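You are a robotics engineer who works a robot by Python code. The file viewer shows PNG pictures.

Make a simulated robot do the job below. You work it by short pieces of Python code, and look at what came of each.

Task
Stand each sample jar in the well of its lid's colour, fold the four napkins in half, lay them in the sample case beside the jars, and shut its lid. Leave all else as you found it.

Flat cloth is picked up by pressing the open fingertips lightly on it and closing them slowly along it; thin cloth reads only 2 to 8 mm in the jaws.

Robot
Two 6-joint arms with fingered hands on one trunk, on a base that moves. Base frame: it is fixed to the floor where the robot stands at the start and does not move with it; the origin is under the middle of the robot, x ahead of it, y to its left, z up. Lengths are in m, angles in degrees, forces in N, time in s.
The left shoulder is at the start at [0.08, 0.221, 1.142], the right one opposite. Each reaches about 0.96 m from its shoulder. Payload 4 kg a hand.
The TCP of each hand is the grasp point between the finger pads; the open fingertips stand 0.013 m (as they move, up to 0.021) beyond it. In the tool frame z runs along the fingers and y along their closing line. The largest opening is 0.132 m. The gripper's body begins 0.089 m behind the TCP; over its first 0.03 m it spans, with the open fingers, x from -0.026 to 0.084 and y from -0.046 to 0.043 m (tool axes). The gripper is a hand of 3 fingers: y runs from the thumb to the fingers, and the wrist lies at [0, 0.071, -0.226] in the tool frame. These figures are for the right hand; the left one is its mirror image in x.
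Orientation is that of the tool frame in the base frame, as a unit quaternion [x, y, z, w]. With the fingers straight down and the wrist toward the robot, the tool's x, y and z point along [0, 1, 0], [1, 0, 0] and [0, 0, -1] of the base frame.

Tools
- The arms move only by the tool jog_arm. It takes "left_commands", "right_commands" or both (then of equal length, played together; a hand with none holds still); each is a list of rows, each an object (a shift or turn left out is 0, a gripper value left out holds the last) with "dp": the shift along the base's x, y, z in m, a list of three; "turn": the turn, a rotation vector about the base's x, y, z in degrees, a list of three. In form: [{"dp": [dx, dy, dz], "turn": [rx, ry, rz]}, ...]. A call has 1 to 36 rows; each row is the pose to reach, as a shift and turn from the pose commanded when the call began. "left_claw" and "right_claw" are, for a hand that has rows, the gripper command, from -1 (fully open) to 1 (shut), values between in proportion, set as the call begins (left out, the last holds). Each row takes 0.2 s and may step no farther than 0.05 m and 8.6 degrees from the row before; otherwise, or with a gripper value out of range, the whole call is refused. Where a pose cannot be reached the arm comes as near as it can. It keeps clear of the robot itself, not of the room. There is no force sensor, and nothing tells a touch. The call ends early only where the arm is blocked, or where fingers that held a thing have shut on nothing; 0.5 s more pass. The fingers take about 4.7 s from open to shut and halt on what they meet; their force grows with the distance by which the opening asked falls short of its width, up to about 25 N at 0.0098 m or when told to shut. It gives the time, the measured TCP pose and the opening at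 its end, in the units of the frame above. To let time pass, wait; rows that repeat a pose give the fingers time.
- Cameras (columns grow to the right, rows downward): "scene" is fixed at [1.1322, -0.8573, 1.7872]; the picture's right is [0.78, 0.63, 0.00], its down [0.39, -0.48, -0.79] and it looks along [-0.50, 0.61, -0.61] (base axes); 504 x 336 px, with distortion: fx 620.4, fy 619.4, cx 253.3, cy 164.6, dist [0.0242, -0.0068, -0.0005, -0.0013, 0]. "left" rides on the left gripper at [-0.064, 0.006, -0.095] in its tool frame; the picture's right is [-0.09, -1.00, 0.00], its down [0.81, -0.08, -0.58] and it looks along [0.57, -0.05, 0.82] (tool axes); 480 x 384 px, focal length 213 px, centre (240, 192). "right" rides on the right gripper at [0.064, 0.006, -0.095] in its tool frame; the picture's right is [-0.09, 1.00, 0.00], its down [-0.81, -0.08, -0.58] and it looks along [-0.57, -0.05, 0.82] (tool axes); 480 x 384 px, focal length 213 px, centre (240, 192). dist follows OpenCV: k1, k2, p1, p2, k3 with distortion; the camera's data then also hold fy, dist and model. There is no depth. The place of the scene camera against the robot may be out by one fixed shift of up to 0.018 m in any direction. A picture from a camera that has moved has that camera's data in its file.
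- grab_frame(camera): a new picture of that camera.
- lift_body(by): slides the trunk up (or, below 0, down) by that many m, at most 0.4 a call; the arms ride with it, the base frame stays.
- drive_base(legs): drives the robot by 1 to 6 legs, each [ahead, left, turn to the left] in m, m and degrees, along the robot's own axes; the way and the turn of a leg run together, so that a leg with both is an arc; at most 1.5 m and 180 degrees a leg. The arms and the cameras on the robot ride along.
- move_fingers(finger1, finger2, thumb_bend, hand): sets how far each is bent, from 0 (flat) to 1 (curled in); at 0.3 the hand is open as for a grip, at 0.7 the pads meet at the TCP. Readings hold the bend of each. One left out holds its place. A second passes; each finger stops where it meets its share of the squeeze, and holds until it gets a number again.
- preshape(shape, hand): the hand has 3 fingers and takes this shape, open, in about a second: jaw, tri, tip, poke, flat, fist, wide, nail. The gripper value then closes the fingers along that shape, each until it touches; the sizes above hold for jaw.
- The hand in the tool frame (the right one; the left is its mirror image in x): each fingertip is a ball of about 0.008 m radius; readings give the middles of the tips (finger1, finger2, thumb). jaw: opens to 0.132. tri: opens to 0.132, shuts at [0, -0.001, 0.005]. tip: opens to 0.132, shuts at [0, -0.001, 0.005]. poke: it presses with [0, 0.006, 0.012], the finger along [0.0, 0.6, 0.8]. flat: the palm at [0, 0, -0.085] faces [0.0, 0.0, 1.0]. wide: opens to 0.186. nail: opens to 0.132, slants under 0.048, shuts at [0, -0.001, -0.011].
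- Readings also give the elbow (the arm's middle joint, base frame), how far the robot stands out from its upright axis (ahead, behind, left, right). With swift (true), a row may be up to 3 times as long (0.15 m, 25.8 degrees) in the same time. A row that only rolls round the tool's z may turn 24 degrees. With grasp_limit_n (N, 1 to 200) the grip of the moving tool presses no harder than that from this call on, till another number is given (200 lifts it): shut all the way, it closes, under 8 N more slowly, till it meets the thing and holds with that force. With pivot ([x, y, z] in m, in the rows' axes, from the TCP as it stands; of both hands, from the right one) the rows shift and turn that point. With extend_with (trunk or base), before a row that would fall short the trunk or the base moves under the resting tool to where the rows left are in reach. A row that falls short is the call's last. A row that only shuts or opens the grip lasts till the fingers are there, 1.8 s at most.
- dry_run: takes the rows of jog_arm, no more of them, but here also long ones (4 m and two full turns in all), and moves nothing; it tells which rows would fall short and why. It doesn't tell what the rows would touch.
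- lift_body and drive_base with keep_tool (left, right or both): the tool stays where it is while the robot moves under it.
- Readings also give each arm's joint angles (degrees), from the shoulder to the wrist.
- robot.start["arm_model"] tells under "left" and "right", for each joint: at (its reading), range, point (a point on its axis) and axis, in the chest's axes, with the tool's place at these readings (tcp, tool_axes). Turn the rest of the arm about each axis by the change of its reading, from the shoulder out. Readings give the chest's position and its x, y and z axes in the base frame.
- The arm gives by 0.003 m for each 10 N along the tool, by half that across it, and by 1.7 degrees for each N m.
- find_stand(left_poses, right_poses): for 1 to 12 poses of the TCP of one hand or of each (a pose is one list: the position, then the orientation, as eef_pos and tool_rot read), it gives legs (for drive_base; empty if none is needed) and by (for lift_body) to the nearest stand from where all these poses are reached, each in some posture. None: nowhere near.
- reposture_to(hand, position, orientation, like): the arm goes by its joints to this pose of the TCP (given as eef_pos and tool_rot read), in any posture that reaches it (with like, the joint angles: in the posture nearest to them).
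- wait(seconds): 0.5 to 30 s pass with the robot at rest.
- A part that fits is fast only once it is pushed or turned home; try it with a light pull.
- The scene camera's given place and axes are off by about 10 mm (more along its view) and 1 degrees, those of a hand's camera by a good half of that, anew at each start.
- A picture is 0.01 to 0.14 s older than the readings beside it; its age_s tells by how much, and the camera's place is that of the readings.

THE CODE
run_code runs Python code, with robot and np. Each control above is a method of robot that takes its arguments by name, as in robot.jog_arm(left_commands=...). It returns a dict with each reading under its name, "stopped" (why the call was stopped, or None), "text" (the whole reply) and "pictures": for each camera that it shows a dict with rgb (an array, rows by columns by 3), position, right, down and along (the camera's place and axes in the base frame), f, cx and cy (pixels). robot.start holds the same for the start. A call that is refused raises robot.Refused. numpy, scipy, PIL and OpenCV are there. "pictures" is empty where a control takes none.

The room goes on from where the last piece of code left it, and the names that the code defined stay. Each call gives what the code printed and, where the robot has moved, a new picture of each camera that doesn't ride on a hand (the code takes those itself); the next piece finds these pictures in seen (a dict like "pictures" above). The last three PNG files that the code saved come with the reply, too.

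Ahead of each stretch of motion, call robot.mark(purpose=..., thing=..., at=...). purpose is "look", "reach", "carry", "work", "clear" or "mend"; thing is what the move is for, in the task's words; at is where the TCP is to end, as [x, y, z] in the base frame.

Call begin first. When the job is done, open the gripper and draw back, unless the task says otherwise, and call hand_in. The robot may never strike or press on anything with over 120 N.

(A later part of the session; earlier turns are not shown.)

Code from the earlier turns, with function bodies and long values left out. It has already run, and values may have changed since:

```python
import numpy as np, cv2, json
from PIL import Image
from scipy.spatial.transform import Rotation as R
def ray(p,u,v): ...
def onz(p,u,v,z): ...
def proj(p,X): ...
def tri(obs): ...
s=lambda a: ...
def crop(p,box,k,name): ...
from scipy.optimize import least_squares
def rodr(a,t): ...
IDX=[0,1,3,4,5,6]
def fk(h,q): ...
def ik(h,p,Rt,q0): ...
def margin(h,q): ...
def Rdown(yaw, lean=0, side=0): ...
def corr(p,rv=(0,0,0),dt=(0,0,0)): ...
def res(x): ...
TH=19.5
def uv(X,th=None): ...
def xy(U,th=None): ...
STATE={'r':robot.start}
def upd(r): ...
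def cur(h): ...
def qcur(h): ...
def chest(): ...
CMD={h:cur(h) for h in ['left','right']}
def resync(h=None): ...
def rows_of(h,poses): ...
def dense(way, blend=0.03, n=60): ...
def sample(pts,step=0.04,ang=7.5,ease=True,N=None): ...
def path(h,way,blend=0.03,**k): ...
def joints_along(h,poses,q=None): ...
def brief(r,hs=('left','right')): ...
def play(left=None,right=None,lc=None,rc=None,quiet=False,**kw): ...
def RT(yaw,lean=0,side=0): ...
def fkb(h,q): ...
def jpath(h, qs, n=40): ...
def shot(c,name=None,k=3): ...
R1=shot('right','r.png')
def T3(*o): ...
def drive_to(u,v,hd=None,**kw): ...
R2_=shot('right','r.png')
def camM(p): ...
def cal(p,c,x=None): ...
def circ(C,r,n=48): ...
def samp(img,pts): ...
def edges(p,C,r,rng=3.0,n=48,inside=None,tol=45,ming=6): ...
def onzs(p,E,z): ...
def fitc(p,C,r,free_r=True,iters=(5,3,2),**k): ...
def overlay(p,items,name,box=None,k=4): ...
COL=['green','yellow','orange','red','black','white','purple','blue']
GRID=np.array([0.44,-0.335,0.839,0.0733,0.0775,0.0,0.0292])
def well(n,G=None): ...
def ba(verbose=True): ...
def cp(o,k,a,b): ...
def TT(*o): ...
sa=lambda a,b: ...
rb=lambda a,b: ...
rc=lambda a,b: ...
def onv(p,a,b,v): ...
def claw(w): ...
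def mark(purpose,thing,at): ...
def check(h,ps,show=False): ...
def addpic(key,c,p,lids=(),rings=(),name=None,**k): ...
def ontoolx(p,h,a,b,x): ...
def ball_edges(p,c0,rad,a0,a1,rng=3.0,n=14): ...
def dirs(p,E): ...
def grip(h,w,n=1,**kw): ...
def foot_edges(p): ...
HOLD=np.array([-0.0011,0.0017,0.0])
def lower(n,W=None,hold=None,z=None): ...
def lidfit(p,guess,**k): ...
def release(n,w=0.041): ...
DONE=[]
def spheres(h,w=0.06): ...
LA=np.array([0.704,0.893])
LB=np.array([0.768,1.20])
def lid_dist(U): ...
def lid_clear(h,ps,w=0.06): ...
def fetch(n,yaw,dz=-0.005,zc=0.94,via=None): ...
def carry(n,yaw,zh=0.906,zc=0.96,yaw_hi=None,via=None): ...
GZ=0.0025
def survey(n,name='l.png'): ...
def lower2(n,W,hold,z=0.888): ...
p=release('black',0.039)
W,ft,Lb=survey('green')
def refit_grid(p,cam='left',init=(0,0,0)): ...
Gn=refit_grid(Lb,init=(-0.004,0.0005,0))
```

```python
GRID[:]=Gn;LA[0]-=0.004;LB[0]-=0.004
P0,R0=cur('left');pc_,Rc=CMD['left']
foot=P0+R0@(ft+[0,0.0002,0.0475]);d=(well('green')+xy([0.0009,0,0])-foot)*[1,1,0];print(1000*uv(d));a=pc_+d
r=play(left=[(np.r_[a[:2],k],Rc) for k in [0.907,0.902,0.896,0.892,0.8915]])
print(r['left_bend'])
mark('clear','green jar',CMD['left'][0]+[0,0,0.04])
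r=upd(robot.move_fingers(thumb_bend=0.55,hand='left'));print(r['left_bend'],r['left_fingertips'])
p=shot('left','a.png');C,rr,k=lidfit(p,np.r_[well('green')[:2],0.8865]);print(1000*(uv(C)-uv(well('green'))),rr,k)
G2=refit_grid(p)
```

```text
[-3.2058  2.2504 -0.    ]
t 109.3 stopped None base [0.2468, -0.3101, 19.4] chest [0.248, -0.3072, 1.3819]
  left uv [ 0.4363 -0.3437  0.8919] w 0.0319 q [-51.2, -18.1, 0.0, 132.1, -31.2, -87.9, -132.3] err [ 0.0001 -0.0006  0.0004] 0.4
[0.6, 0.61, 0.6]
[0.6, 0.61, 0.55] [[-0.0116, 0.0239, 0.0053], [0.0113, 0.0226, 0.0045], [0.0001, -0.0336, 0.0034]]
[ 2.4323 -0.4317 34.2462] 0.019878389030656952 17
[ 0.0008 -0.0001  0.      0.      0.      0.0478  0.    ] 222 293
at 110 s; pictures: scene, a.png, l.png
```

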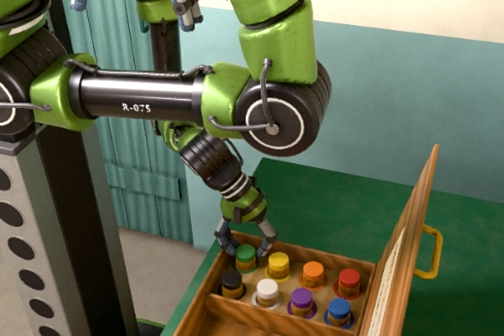

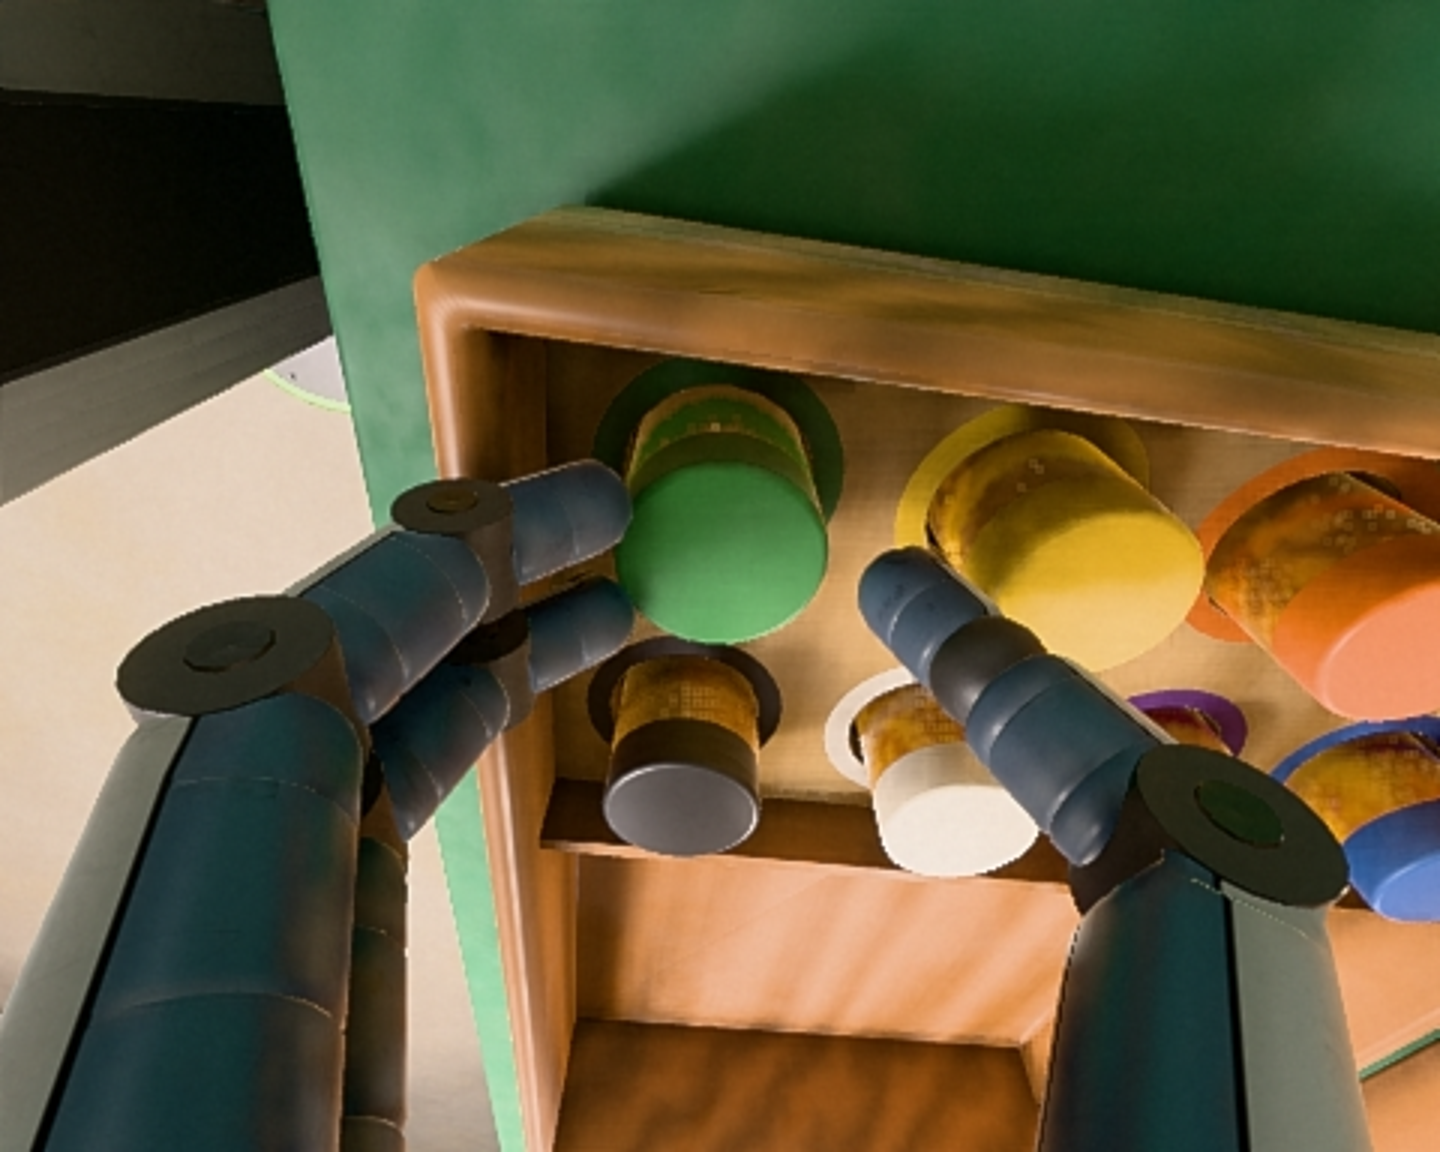

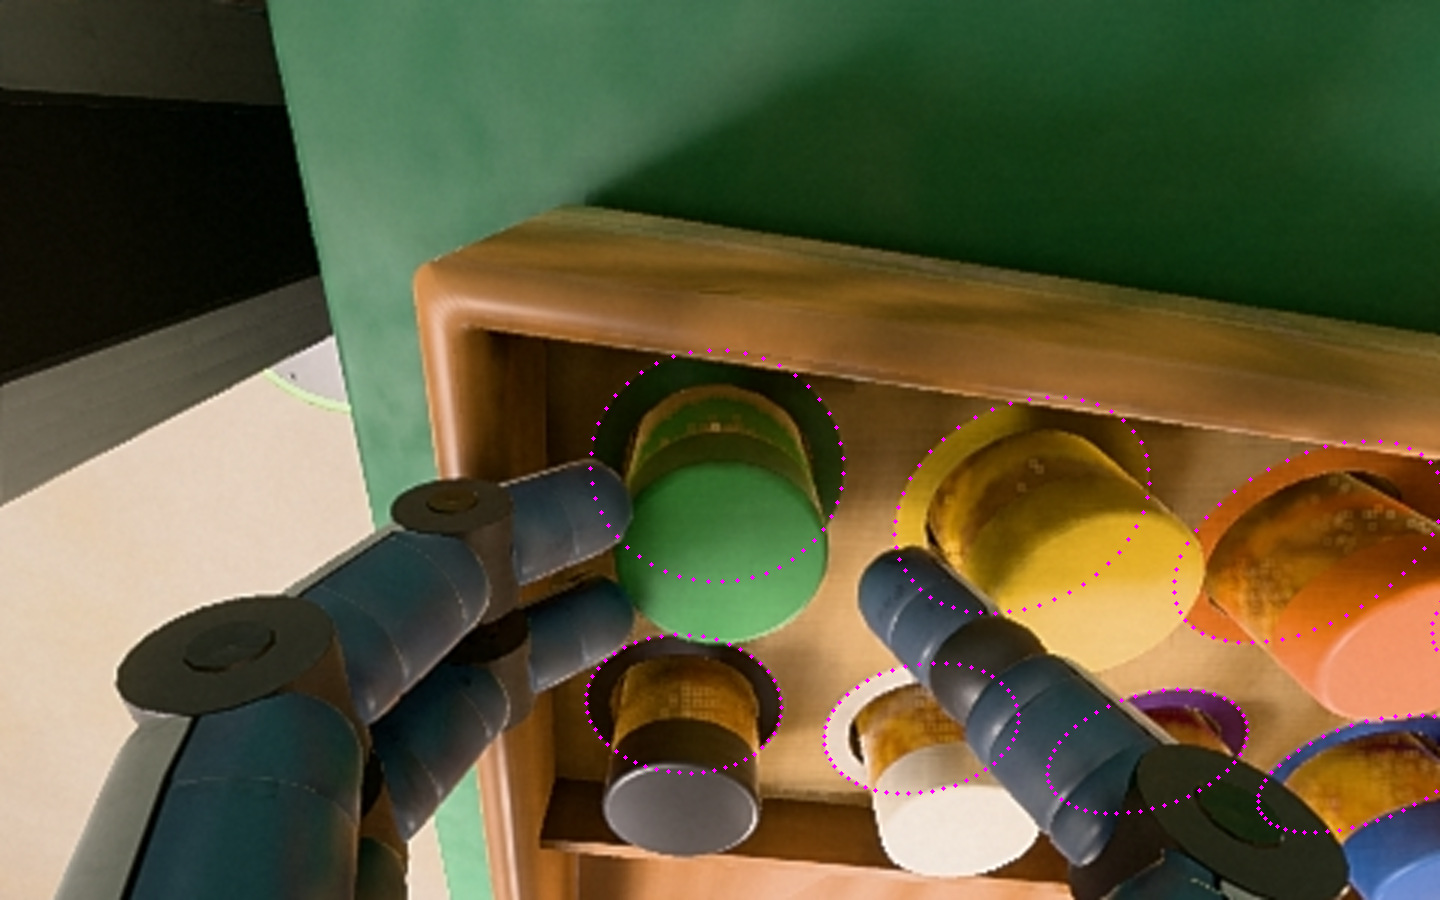

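```python
DONE.append('green')
R3=shot('right');R3c=cal(R3,'right');R1c=cal(R1,'right');R2c=cal(R2_,'right')
for n,pp in dict(white=[(719,572),(892,558),(717,502),(900,486)],blue=[(922,551),(933,480),(1020,476)],red=[(727,594),(892,590),(878,703),(732,707),(733,660),(887,654)],cream=[(919,582),(1060,573),(1057,686),(909,698),(917,649),(1076,633)],table=[(727,765),(1095,742)]).items():
    print(n,[np.round(uv(onz(R2c,s(a),s(b),0.805))[:2],3).tolist() for a,b in pp])
print('R1 white',[np.round(uv(onz(R1c,s(a),s(b),0.805))[:2],3).tolist() for a,b in [(977,526),(1008,648),(1019,662),(1033,754),(1033,802)]])
def topview(pics,u0,u1,v0,v1,z=0.805,res=0.001):
    U,V=np.meshgrid(np.arange(u1,u0,-res),np.arange(v1,v0,-res),indexing='ij')
    c,s_=np.cos(np.radians(TH)),np.sin(np.radians(TH));X=np.stack([U*c-V*s_,U*s_+V*c,0*U+z],-1).reshape(-1,3)
    outs=[]
    for p in pics:
        a=proj(p,X).astype(np.float32).reshape(*U.shape,2);a[((X-p['position'])@p['along']<0.01).reshape(U.shape)]=-10
        im=cv2.remap(np.ascontiguousarray(p['rgb']),a[...,0],a[...,1],cv2.INTER_CUBIC)
        for u in np.arange(np.ceil(u0/0.05)*0.05,u1,0.05):
            y=int(round((u1-u)/res));cv2.line(im,(0,y),(8,y),(255,255,0),1);cv2.putText(im,'%.2f'%u,(10,y+4),0,0.4,(255,255,0),1)
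            for v in np.arange(np.ceil(v0/0.05)*0.05,v1,0.05): cv2.circle(im,(int(round((v1-v)/res)),y),1,(0,0,0),-1)
        for v in np.arange(np.ceil(v0/0.05)*0.05,v1,0.05):
            x=int(round((v1-v)/res));cv2.line(im,(x,0),(x,8),(255,255,0),1);cv2.putText(im,'%.2f'%v,(x-18,20),0,0.35,(255,255,0),1)
        outs.append(im)
    return np.concatenate(outs,1)
Image.fromarray(topview([R3c,R1c],0.28,1.12,-1.52,-0.68)).save('a.png')
```

```text
white [[0.357, -1.062], [0.614, -1.063], [0.366, -0.943], [0.618, -0.944]]
blue [[0.657, -1.055], [0.662, -0.939], [0.779, -0.945]]
red [[0.365, -1.104], [0.617, -1.122], [0.606, -1.37], [0.35, -1.354], [0.362, -1.242], [0.616, -1.255]]
cream [[0.657, -1.111], [0.867, -1.116], [0.911, -1.36], [0.66, -1.363], [0.665, -1.249], [0.917, -1.24]]
table [[0.327, -1.511], [1.012, -1.516]]
R1 white [[0.358, -0.808], [0.356, -1.063], [0.367, -1.103], [0.35, -1.354], [0.326, -1.506]]
at 110 s; pictures: a.png
```

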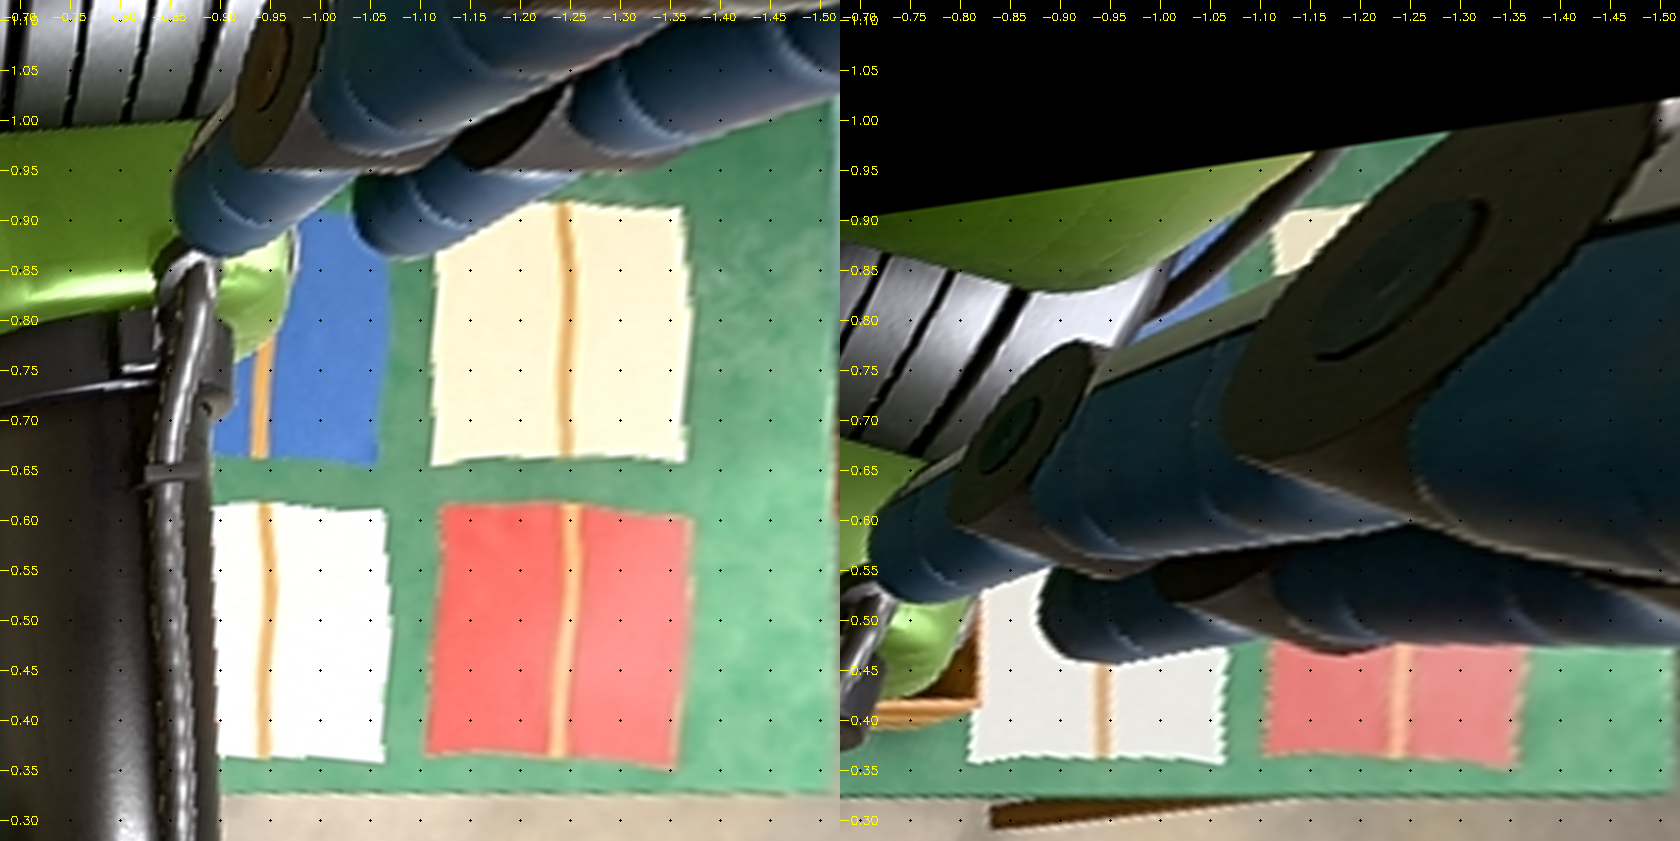

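```python
def ikrel(h,u,v,z,yaw,lean,u0,v0,zc,q0=None):
    Rm=R.from_euler('y',-lean,degrees=True).as_matrix()@Rdown(yaw)   # lean>0: tips point away from the robot
    if q0 is None: q0=[0,20,0,90,-20,-80,-150] if h=='left' else QR
    return ik(h,np.array([u-u0,v-v0,z-zc]),Rm,q0)
for sd in [[0,20,0,90,-20,-80,-150],[0,20,0,90,20,-80,150],[0,20,0,90,-20,-80,150],[0,20,0,90,20,-80,-150]]:
    print(sd,ikrel('right',0.5,-0.2,0.9,150,0,0,0,1.38,sd))
print(ikrel('left',0.5,0.2,0.9,-150,0,0,0,1.38))
```

```text
[0, 20, 0, 90, -20, -80, -150] (array([  -8.9089,    0.8008,    0.    ,  115.6833,  -23.951 ,  -84.0842, -145.6612]), np.float64(1.5675095701718163e-13))
[0, 20, 0, 90, 20, -80, 150] (array([ 10.4142,  -7.7272,   0.    , 119.8922,  14.3069, -66.1946, 172.    ]), np.float64(0.12338850977379417))
[0, 20, 0, 90, -20, -80, 150] (array([ 10.4144,  -7.7277,   0.    , 119.8924,  14.3075, -66.1937, 172.    ]), np.float64(0.12338850968866041))
[0, 20, 0, 90, 20, -80, -150] (array([  -8.9089,    0.8008,    0.    ,  115.6833,  -23.951 ,  -84.0842, -145.6612]), np.float64(1.5965937042751956e-11))
(array([  -8.7462,    0.7531,    0.    ,  115.7182,  -23.8097,  -84.0213, -145.741 ]), np.float64(2.1781164189720388e-13))
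at 110 s; pictures: none, as the robot has not moved
```

```python
QR=[0,20,0,90,-20,-80,-150]
def test(name,u0,v0,zc,vc,pts,yl,yr,half=0.095):
    print(name,'stand',u0,v0,zc)
    for h,sg,yaw in (('left',1,yl),('right',-1,yr)):
        o=[]
        for u,z,lean in pts:
            q,e=ikrel(h,u,vc+sg*half,z,yaw,lean,u0,v0,zc);o.append('%s m%d%s'%(np.round(q[IDX]).astype(int).tolist(),margin(h,q),' ERR%.3f'%e if e>1e-3 else ''))
        print('  ',h,' | '.join(o))
near=[(0.585,0.82,0),(0.487,0.90,15),(0.39,0.83,35)];far=[(0.885,0.82,0),(0.785,0.90,15),(0.69,0.83,35)]
test('white',-0.04,-1.09,1.38,-0.935,near,-160,195)
test('white',-0.04,-0.96,1.38,-0.935,near,-172,175)
test('blue',0.19,-1.09,1.38,-0.935,far,-160,195)
test('blue',0.19,-1.0,1.38,-0.935,far,-172,180)
test('cream',0.19,-1.14,1.38,-1.237,far,-180,165)
case=[(0.63,1.06,10),(0.63,0.95,0),(0.49,0.84,0)]
test('case',0.09,-0.62,1.38,-0.60,case,-175,175)
test('case',0.09,-0.76,1.38,-0.60,case,-155,190)
test('pickblue',0.09,-0.76,1.38,-0.935,[(0.785,0.82,0),(0.785,1.0,0)],-185,160)
test('pickwhite',0.09,-0.76,1.38,-0.935,[(0.487,0.82,0),(0.487,1.06,20)],-185,155)
```

```text
white stand -0.04 -1.09 1.38
   left [1, 16, 83, -14, -61, -158] m13 | [1, -6, 119, -14, -60, -158] m13 | [2, -32, 117, -43, -16, -123] m29
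   right [-29, 27, 66, -11, -55, -163] m8 | [-39, 7, 103, -25, -62, -156] m16 | [-58, -11, 102, -68, -50, -115] m45
white stand -0.04 -0.96 1.38
   left [-13, 17, 81, -15, -61, -156] m15 | [-19, -4, 116, -23, -62, -151] m20 | [-34, -28, 115, -70, -40, -99] m32
   right [-18, 19, 78, -17, -61, -153] m18 | [-26, -1, 114, -27, -64, -148] m24 | [-44, -23, 112, -71, -48, -99] m35
blue stand 0.19 -1.09 1.38
   left [1, 28, 65, -15, -55, -156] m15 | [1, 4, 108, -14, -59, -158] m14 | [1, -22, 111, -36, -20, -130] m36
   right [-26, 41, 42, -10, -44, -165] m7 | [-34, 15, 93, -21, -58, -160] m12 | [-48, -4, 96, -64, -41, -120] m51
blue stand 0.19 -1.0 1.38
   left [-7, 28, 65, -12, -54, -161] m10 | [-10, 4, 107, -16, -59, -160] m12 | [-17, -20, 110, -55, -26, -117] m37
   right [-19, 33, 55, -16, -52, -155] m16 | [-26, 10, 100, -24, -60, -152] m20 | [-39, -12, 103, -66, -42, -109] m44
cream stand 0.19 -1.14 1.38
   left [-22, 36, 51, -18, -51, -151] m21 | [-30, 12, 97, -27, -61, -148] m24 | [-43, -9, 100, -67, -46, -107] m47
   right [-5, 28, 65, -15, -56, -156] m16 | [-7, 4, 107, -18, -60, -155] m16 | [-11, -21, 110, -53, -26, -115] m36
case stand 0.09 -0.62 1.38
   left [-17, 14, 127, -16, -93, -165] m6 | [-16, 10, 114, -13, -86, -163] m9 | [-24, -16, 121, -19, -71, -150] m21
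   right [-23, 16, 124, -21, -94, -162] m10 | [-21, 12, 111, -17, -86, -158] m13 | [-31, -13, 119, -23, -74, -144] m28
case stand 0.09 -0.76 1.38
   left [1, 13, 129, -15, -95, -162] m9 | [1, 9, 115, -15, -87, -160] m12 | [1, -18, 123, -16, -69, -155] m16
   right [-38, 23, 112, -22, -90, -162] m9 | [-35, 20, 99, -16, -82, -158] m13 | [-47, -1, 107, -24, -74, -143] m29
pickblue stand 0.09 -0.76 1.38
   left [-28, 45, 35, -21, -44, -146] m25 | [-28, 44, 67, -15, -74, -157] m14
   right [3, 28, 65, -14, -55, -159] m13 | [3, 33, 87, -11, -81, -165] m7
pickwhite stand 0.09 -0.76 1.38
   left [-50, 1, 102, -28, -74, -134] m37 | [-59, 8, 131, -45, -93, -149] m16
   right [4, -19, 121, -15, -64, -157] m14 | [4, -6, 147, -14, -91, -163] m0 ERR0.047
at 110 s; pictures: none, as the robot has not moved
```

```python
p0,R0=CMD['left']
mark('clear','green jar',p0+[0,0,0.075])
r=play(left=[(p0+[0,0,d],R0) for d in (0.015,0.045,0.068,0.075)])
Lj=shot('left','a.png');Sj=shot('scene');crop(Sj,(190,200,400,336),6,'b.png')
pc=cal(Lj,'left')
for n in COL:
    c=proj(pc,np.r_[well(n)[:2],0.8865])[0]
    C,rr,E=fitc(cal(Sj,'scene'),np.r_[well(n)[:2],0.8865],0.0197,iters=(2,1.5));print(n,np.round(1000*(uv(C)-uv(well(n)))[:2],1),round(rr,4),len(E))
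mark('reach','napkins',xy([0.267,-1.06,0.967]))
r=drive_to(-0.04,-1.09)
L8=shot('left','l.png')
```

```text
t 111.6 stopped None base [0.2468, -0.3101, 19.4] chest [0.2482, -0.3074, 1.3819]
  left uv [ 0.4361 -0.3435  0.9668] w 0.0437 q [-51.3, -12.4, 0.0, 141.3, -31.9, -100.6, -140.0] err [-0.0002 -0.0005  0.0003] 0.3
green [ 1.5 -0.7] 0.0196 48
yellow [1.5 0.6] 0.0198 47
orange [ 2.3 -2.7] 0.0198 47
red [2.2 0.5] 0.0197 46
black [ 2.9 -1.6] 0.0198 45
white [2.9 0.3] 0.0199 48
purple [-0.  -0.7] 0.0196 46
blue [ 0.5 -2. ] 0.0195 47
leg [-0.1667794899299805, -0.7158564883338747, 0.3765202427412113]
t 116.2 stopped None base [0.3252, -1.0448, 19.9] chest [0.3299, -1.0451, 1.3819]
  left uv [ 0.2668 -1.0615  0.9671] w 0.0437 q [-51.2, -12.2, 0.0, 141.2, -31.9, -100.7, -140.1] err [0. 0. 0.] 0.0
  right uv [ 0.2352 -1.2947  1.4965] w 0.1318 q [-4.2, 86.7, 0.0, 119.0, -2.9, 114.4, 2.0] err [0. 0. 0.] 0.0
base uv [-0.0422 -1.0934  0.    ] [[0.9395, 0.3426, -0.0019], [-0.3426, 0.9395, 0.0007], [0.002, 0.0, 1.0]]
at 116 s; pictures: scene, a.png, b.png, l.png
```

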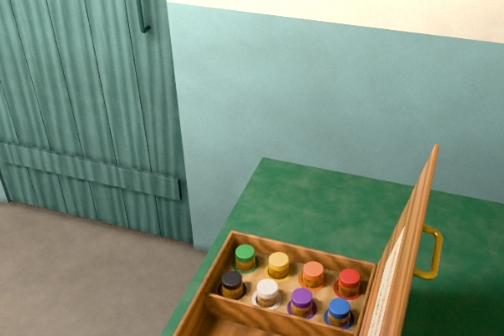

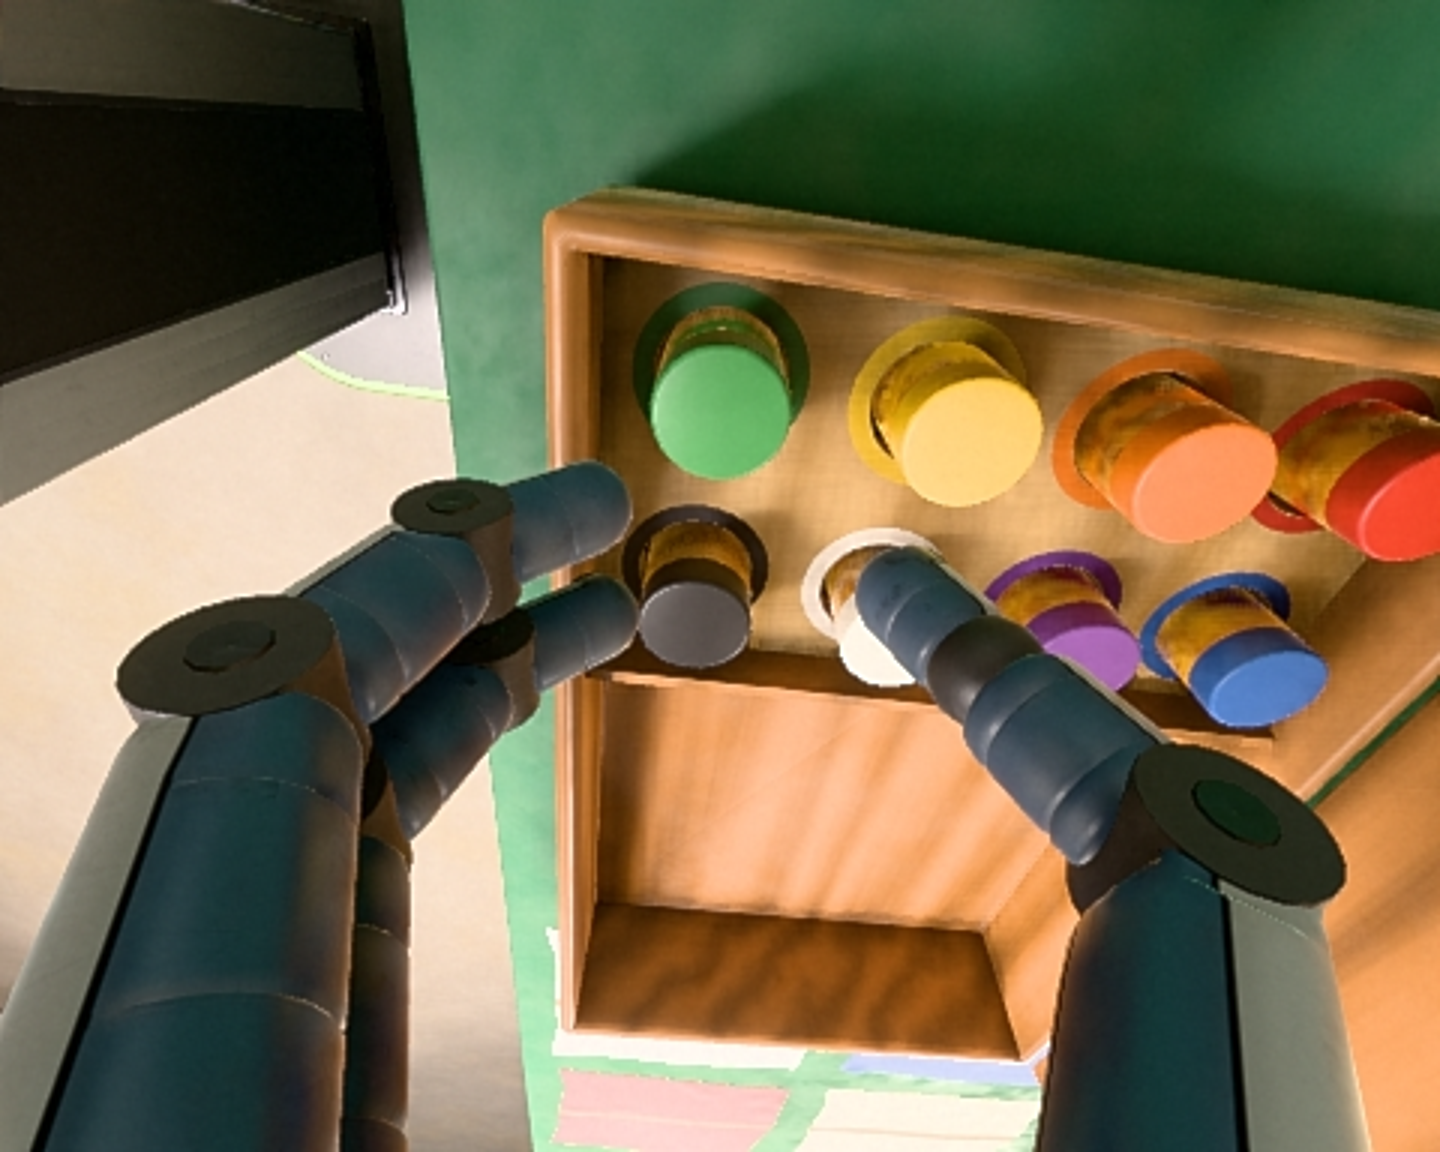

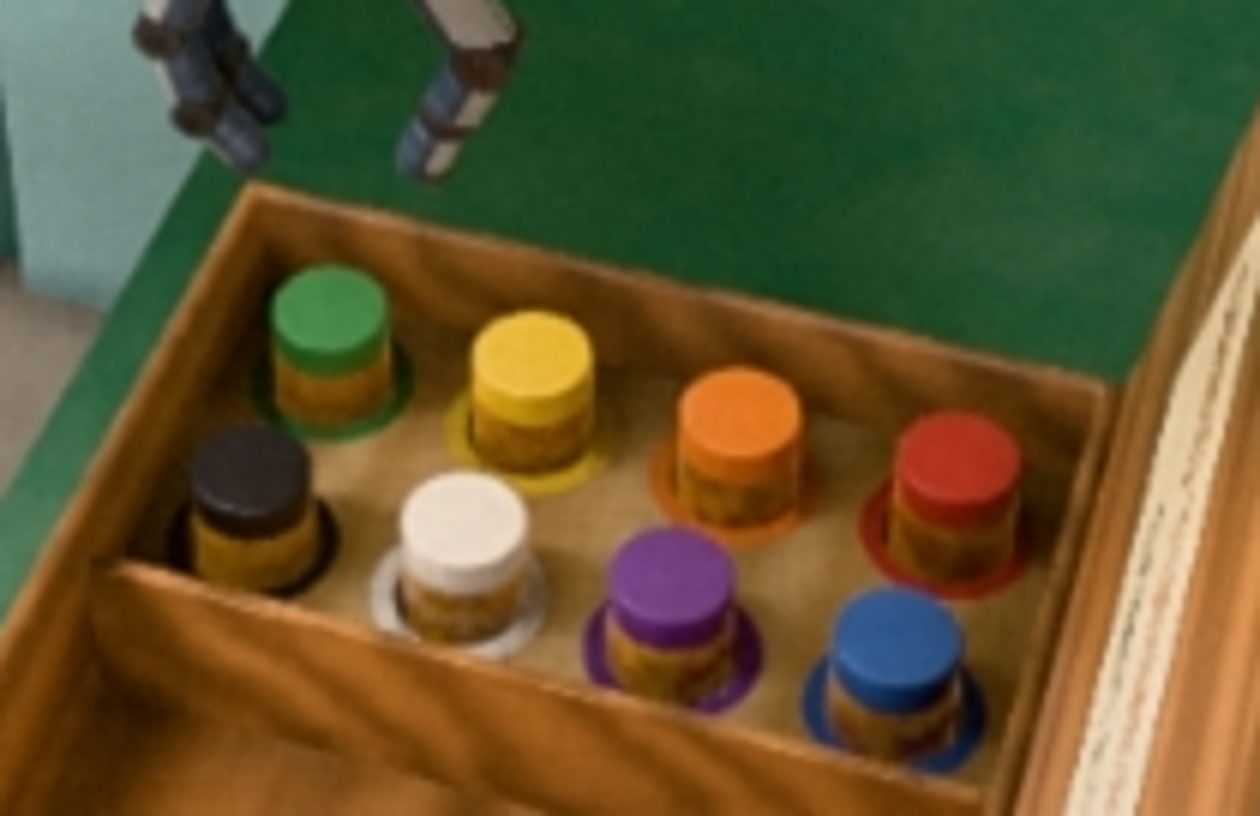

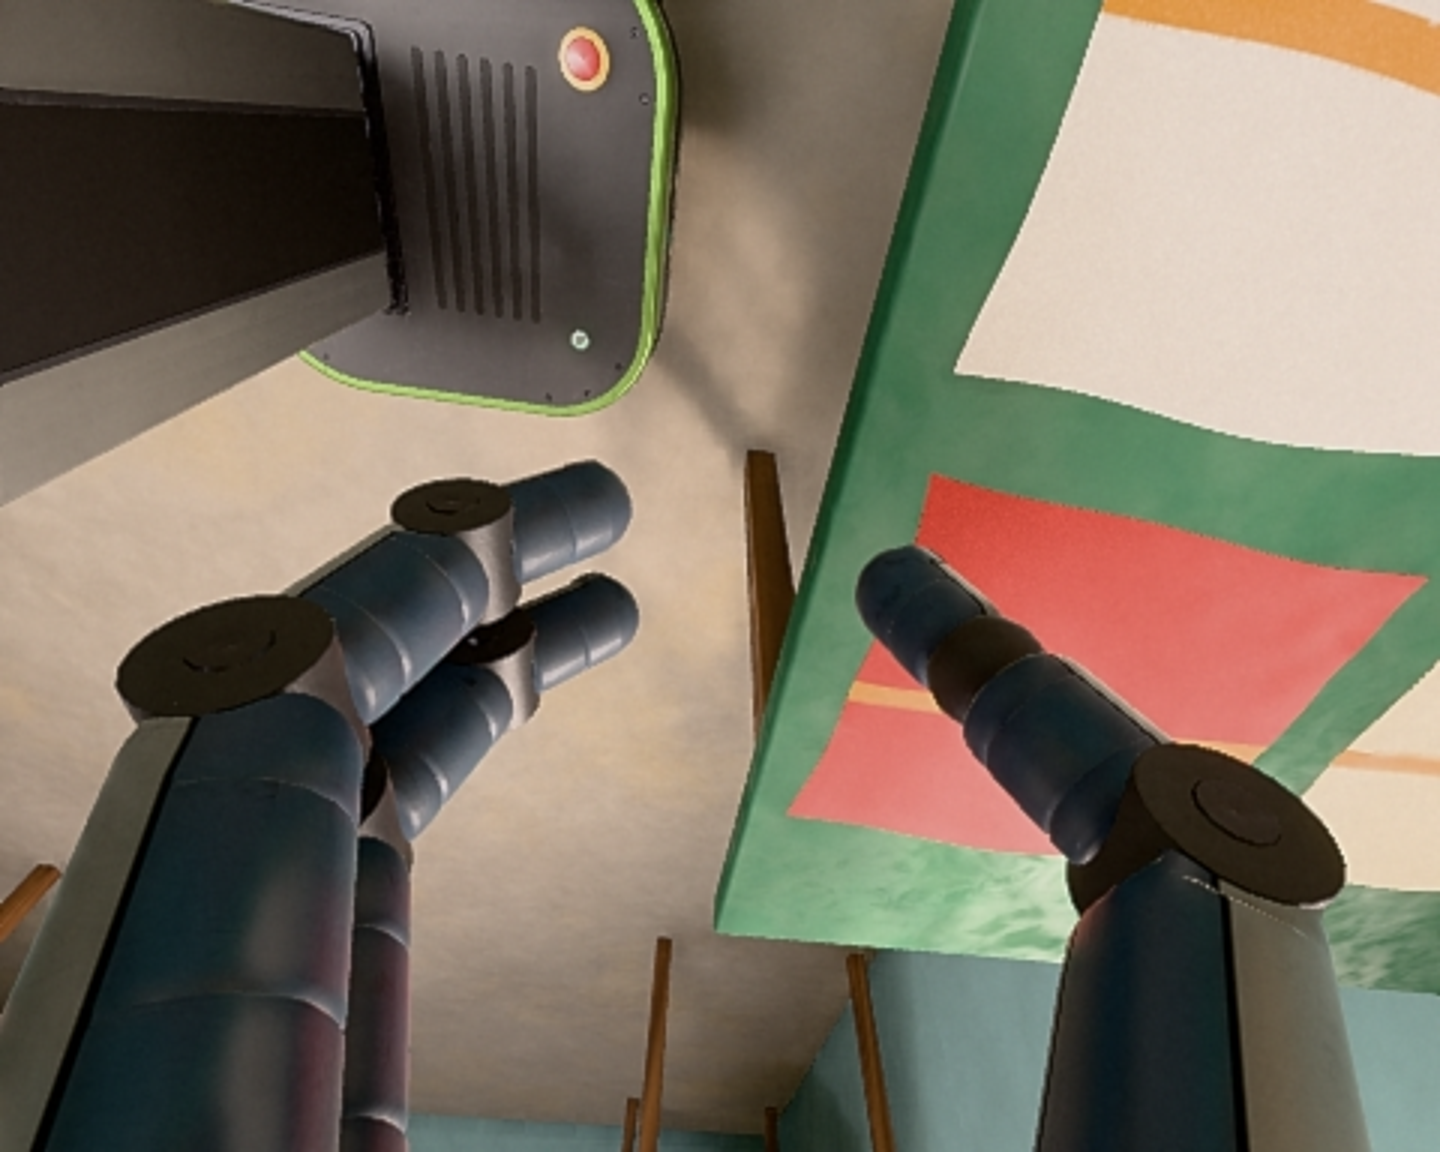

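```python
def RL(yaw,lean=0):
    return R.from_euler('z',TH,degrees=True).as_matrix()@R.from_euler('y',-lean,degrees=True).as_matrix()@Rdown(yaw)
pt=xy([0.55,-1.335,0.99]);Rt=RL(160)
c,A=chest();q,e=ik('right',A.T@(pt-c),A.T@Rt,QR);print(q,e)
mark('reach','red napkin',pt)
try:
    r=upd(robot.reposture_to(hand='right',position=pt.tolist(),orientation=R.from_matrix(Rt).as_quat().tolist(),like=q.tolist()));resync('right');brief(r)
    R4=shot('right','r.png')
except robot.Refused as ex: print('refused',ex)
```

```text
[  -0.1128   17.5562    0.      110.1623  -13.1591  -89.6574 -163.8733] 1.477249938261763e-10
t 123.3 stopped None base [0.3252, -1.0448, 19.9] chest [0.3295, -1.0446, 1.3819]
  left uv [ 0.2669 -1.0612  0.9671] w 0.0437 q [-51.2, -12.2, 0.0, 141.2, -31.8, -100.7, -140.2] err [0.     0.0004 0.    ] 0.0
  right uv [ 0.5499 -1.3354  0.9899] w 0.1318 q [0.1, 17.4, 0.0, 110.7, -12.9, -90.2, -164.1] err [0. 0. 0.] 0.0
at 123 s; pictures: scene, r.png
```

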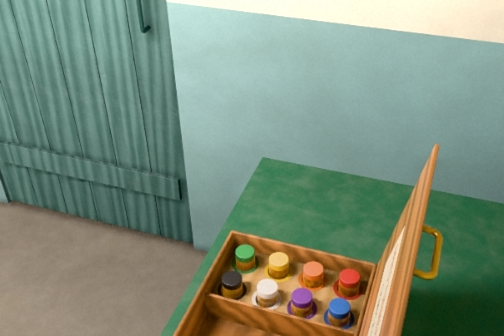

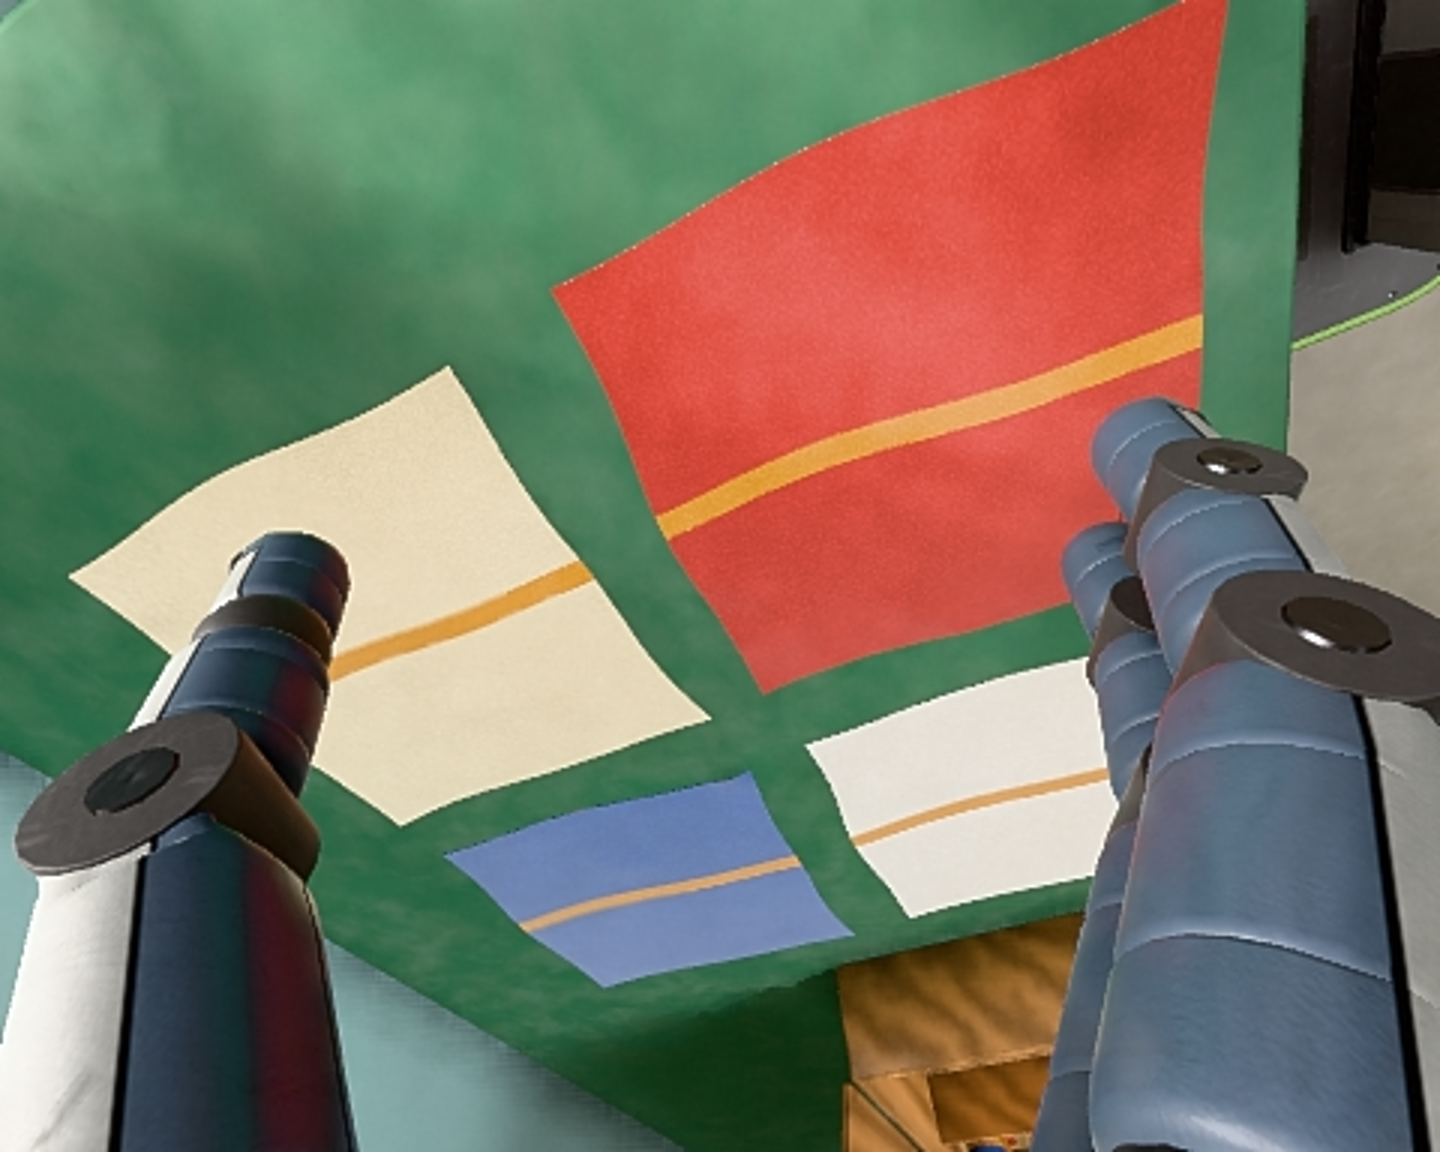

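```python
L8c=cal(L8,'left');R4c=cal(R4,'right')
print('red FL',TT((L8c,(s(1427),s(576))),(R4c,(s(765),s(693)))))
for nm,p,a in [('red NL',L8c,(932,473)),('red FL',L8c,(1427,576)),('red NR',L8c,(787,815)),('red FL',R4c,(765,693)),('red FR',R4c,(552,290)),('white NR',L8c,(955,373)),('white FR',R4c,(806,745)),('white FL',R4c,(911,918)),('cream NR',R4c,(449,365)),('cream FR',R4c,(68,577)),('cream FL',R4c,(401,826)),('cream NL',R4c,(711,718)),('blue NR',R4c,(749,771)),('blue FR',R4c,(444,854)),('blue FL',R4c,(606,987)),('blue NL',R4c,(853,934))]:
    print(nm,uv(onz(p,s(a[0]),s(a[1]),0.806)))
def path2(wl,wr,blend=0.02,step=0.04,ang=7.5,ease=True):
    dl=dense([CMD['left']]+list(wl),blend);dr=dense([CMD['right']]+list(wr),blend)
    N=max(len(sample(dl,step,ang,ease)),len(sample(dr,step,ang,ease)))
    return sample(dl,step,ang,ease,N),sample(dr,step,ang,ease,N)
YL,YR=-192,162
gl=xy([0.583,-1.15,0.865]);gr=xy([0.575,-1.34,0.865])
pl,pr=path2([(gl+xy([-0.04,0.01,0.07]),RL(YL)),(gl,RL(YL))],[(gr+[0,0,0.04],RL(YR)),(gr,RL(YR))])
check('left',pl);check('right',pr)
mark('reach','red napkin',gl-[0,0,0.047])
r=play(left=pl,right=pr,lc=claw(0.04),rc=claw(0.04))
L9=shot('left','l.png');R5=shot('right','r.png')
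```

```text
red FL (array([ 0.6163, -1.1193,  0.8033]), array([0.0004, 0.0004]))
red NL [ 0.3628 -1.1028  0.806 ]
red FL [ 0.6119 -1.1181  0.806 ]
red NR [ 0.3509 -1.3497  0.806 ]
red FL [ 0.6158 -1.1214  0.806 ]
red FR [ 0.6034 -1.3689  0.806 ]
white NR [ 0.3574 -1.0601  0.806 ]
white FR [ 0.6104 -1.0657  0.806 ]
white FL [ 0.6095 -0.8166  0.806 ]
cream NR [ 0.6602 -1.3628  0.806 ]
cream FR [ 0.913  -1.3604  0.806 ]
cream FL [ 0.9089 -1.1111  0.806 ]
cream NL [ 0.6551 -1.1158  0.806 ]
blue NR [ 0.6547 -1.0576  0.806 ]
blue FR [ 0.9045 -1.0687  0.806 ]
blue FL [ 0.913  -0.8181  0.806 ]
blue NL [ 0.6633 -0.8119  0.806 ]
left rows 11 ik err 0.0000 margin 9 last q [ -29.   27.    0.   74.  -12.  -63. -161.] elbow zmin 1.005
right rows 11 ik err 0.0000 margin 8 last q [   1.   14.    0.   93.  -12.  -69. -162.] elbow zmin 1.028
t 126.0 stopped None base [0.3252, -1.0448, 19.9] chest [0.3311, -1.0447, 1.3819]
  left uv [ 0.583  -1.15    0.8648] w 0.0403 q [-29.5, 26.0, 0.0, 75.4, -12.1, -63.1, -161.3] err [-0.      0.     -0.0002] 0.2
  right uv [ 0.5748 -1.3397  0.8647] w 0.0394 q [0.9, 13.4, 0.0, 93.9, -12.3, -68.8, -161.6] err [-0.0003  0.0002 -0.0003] 0.4
at 126 s; pictures: scene, l.png, r.png
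```

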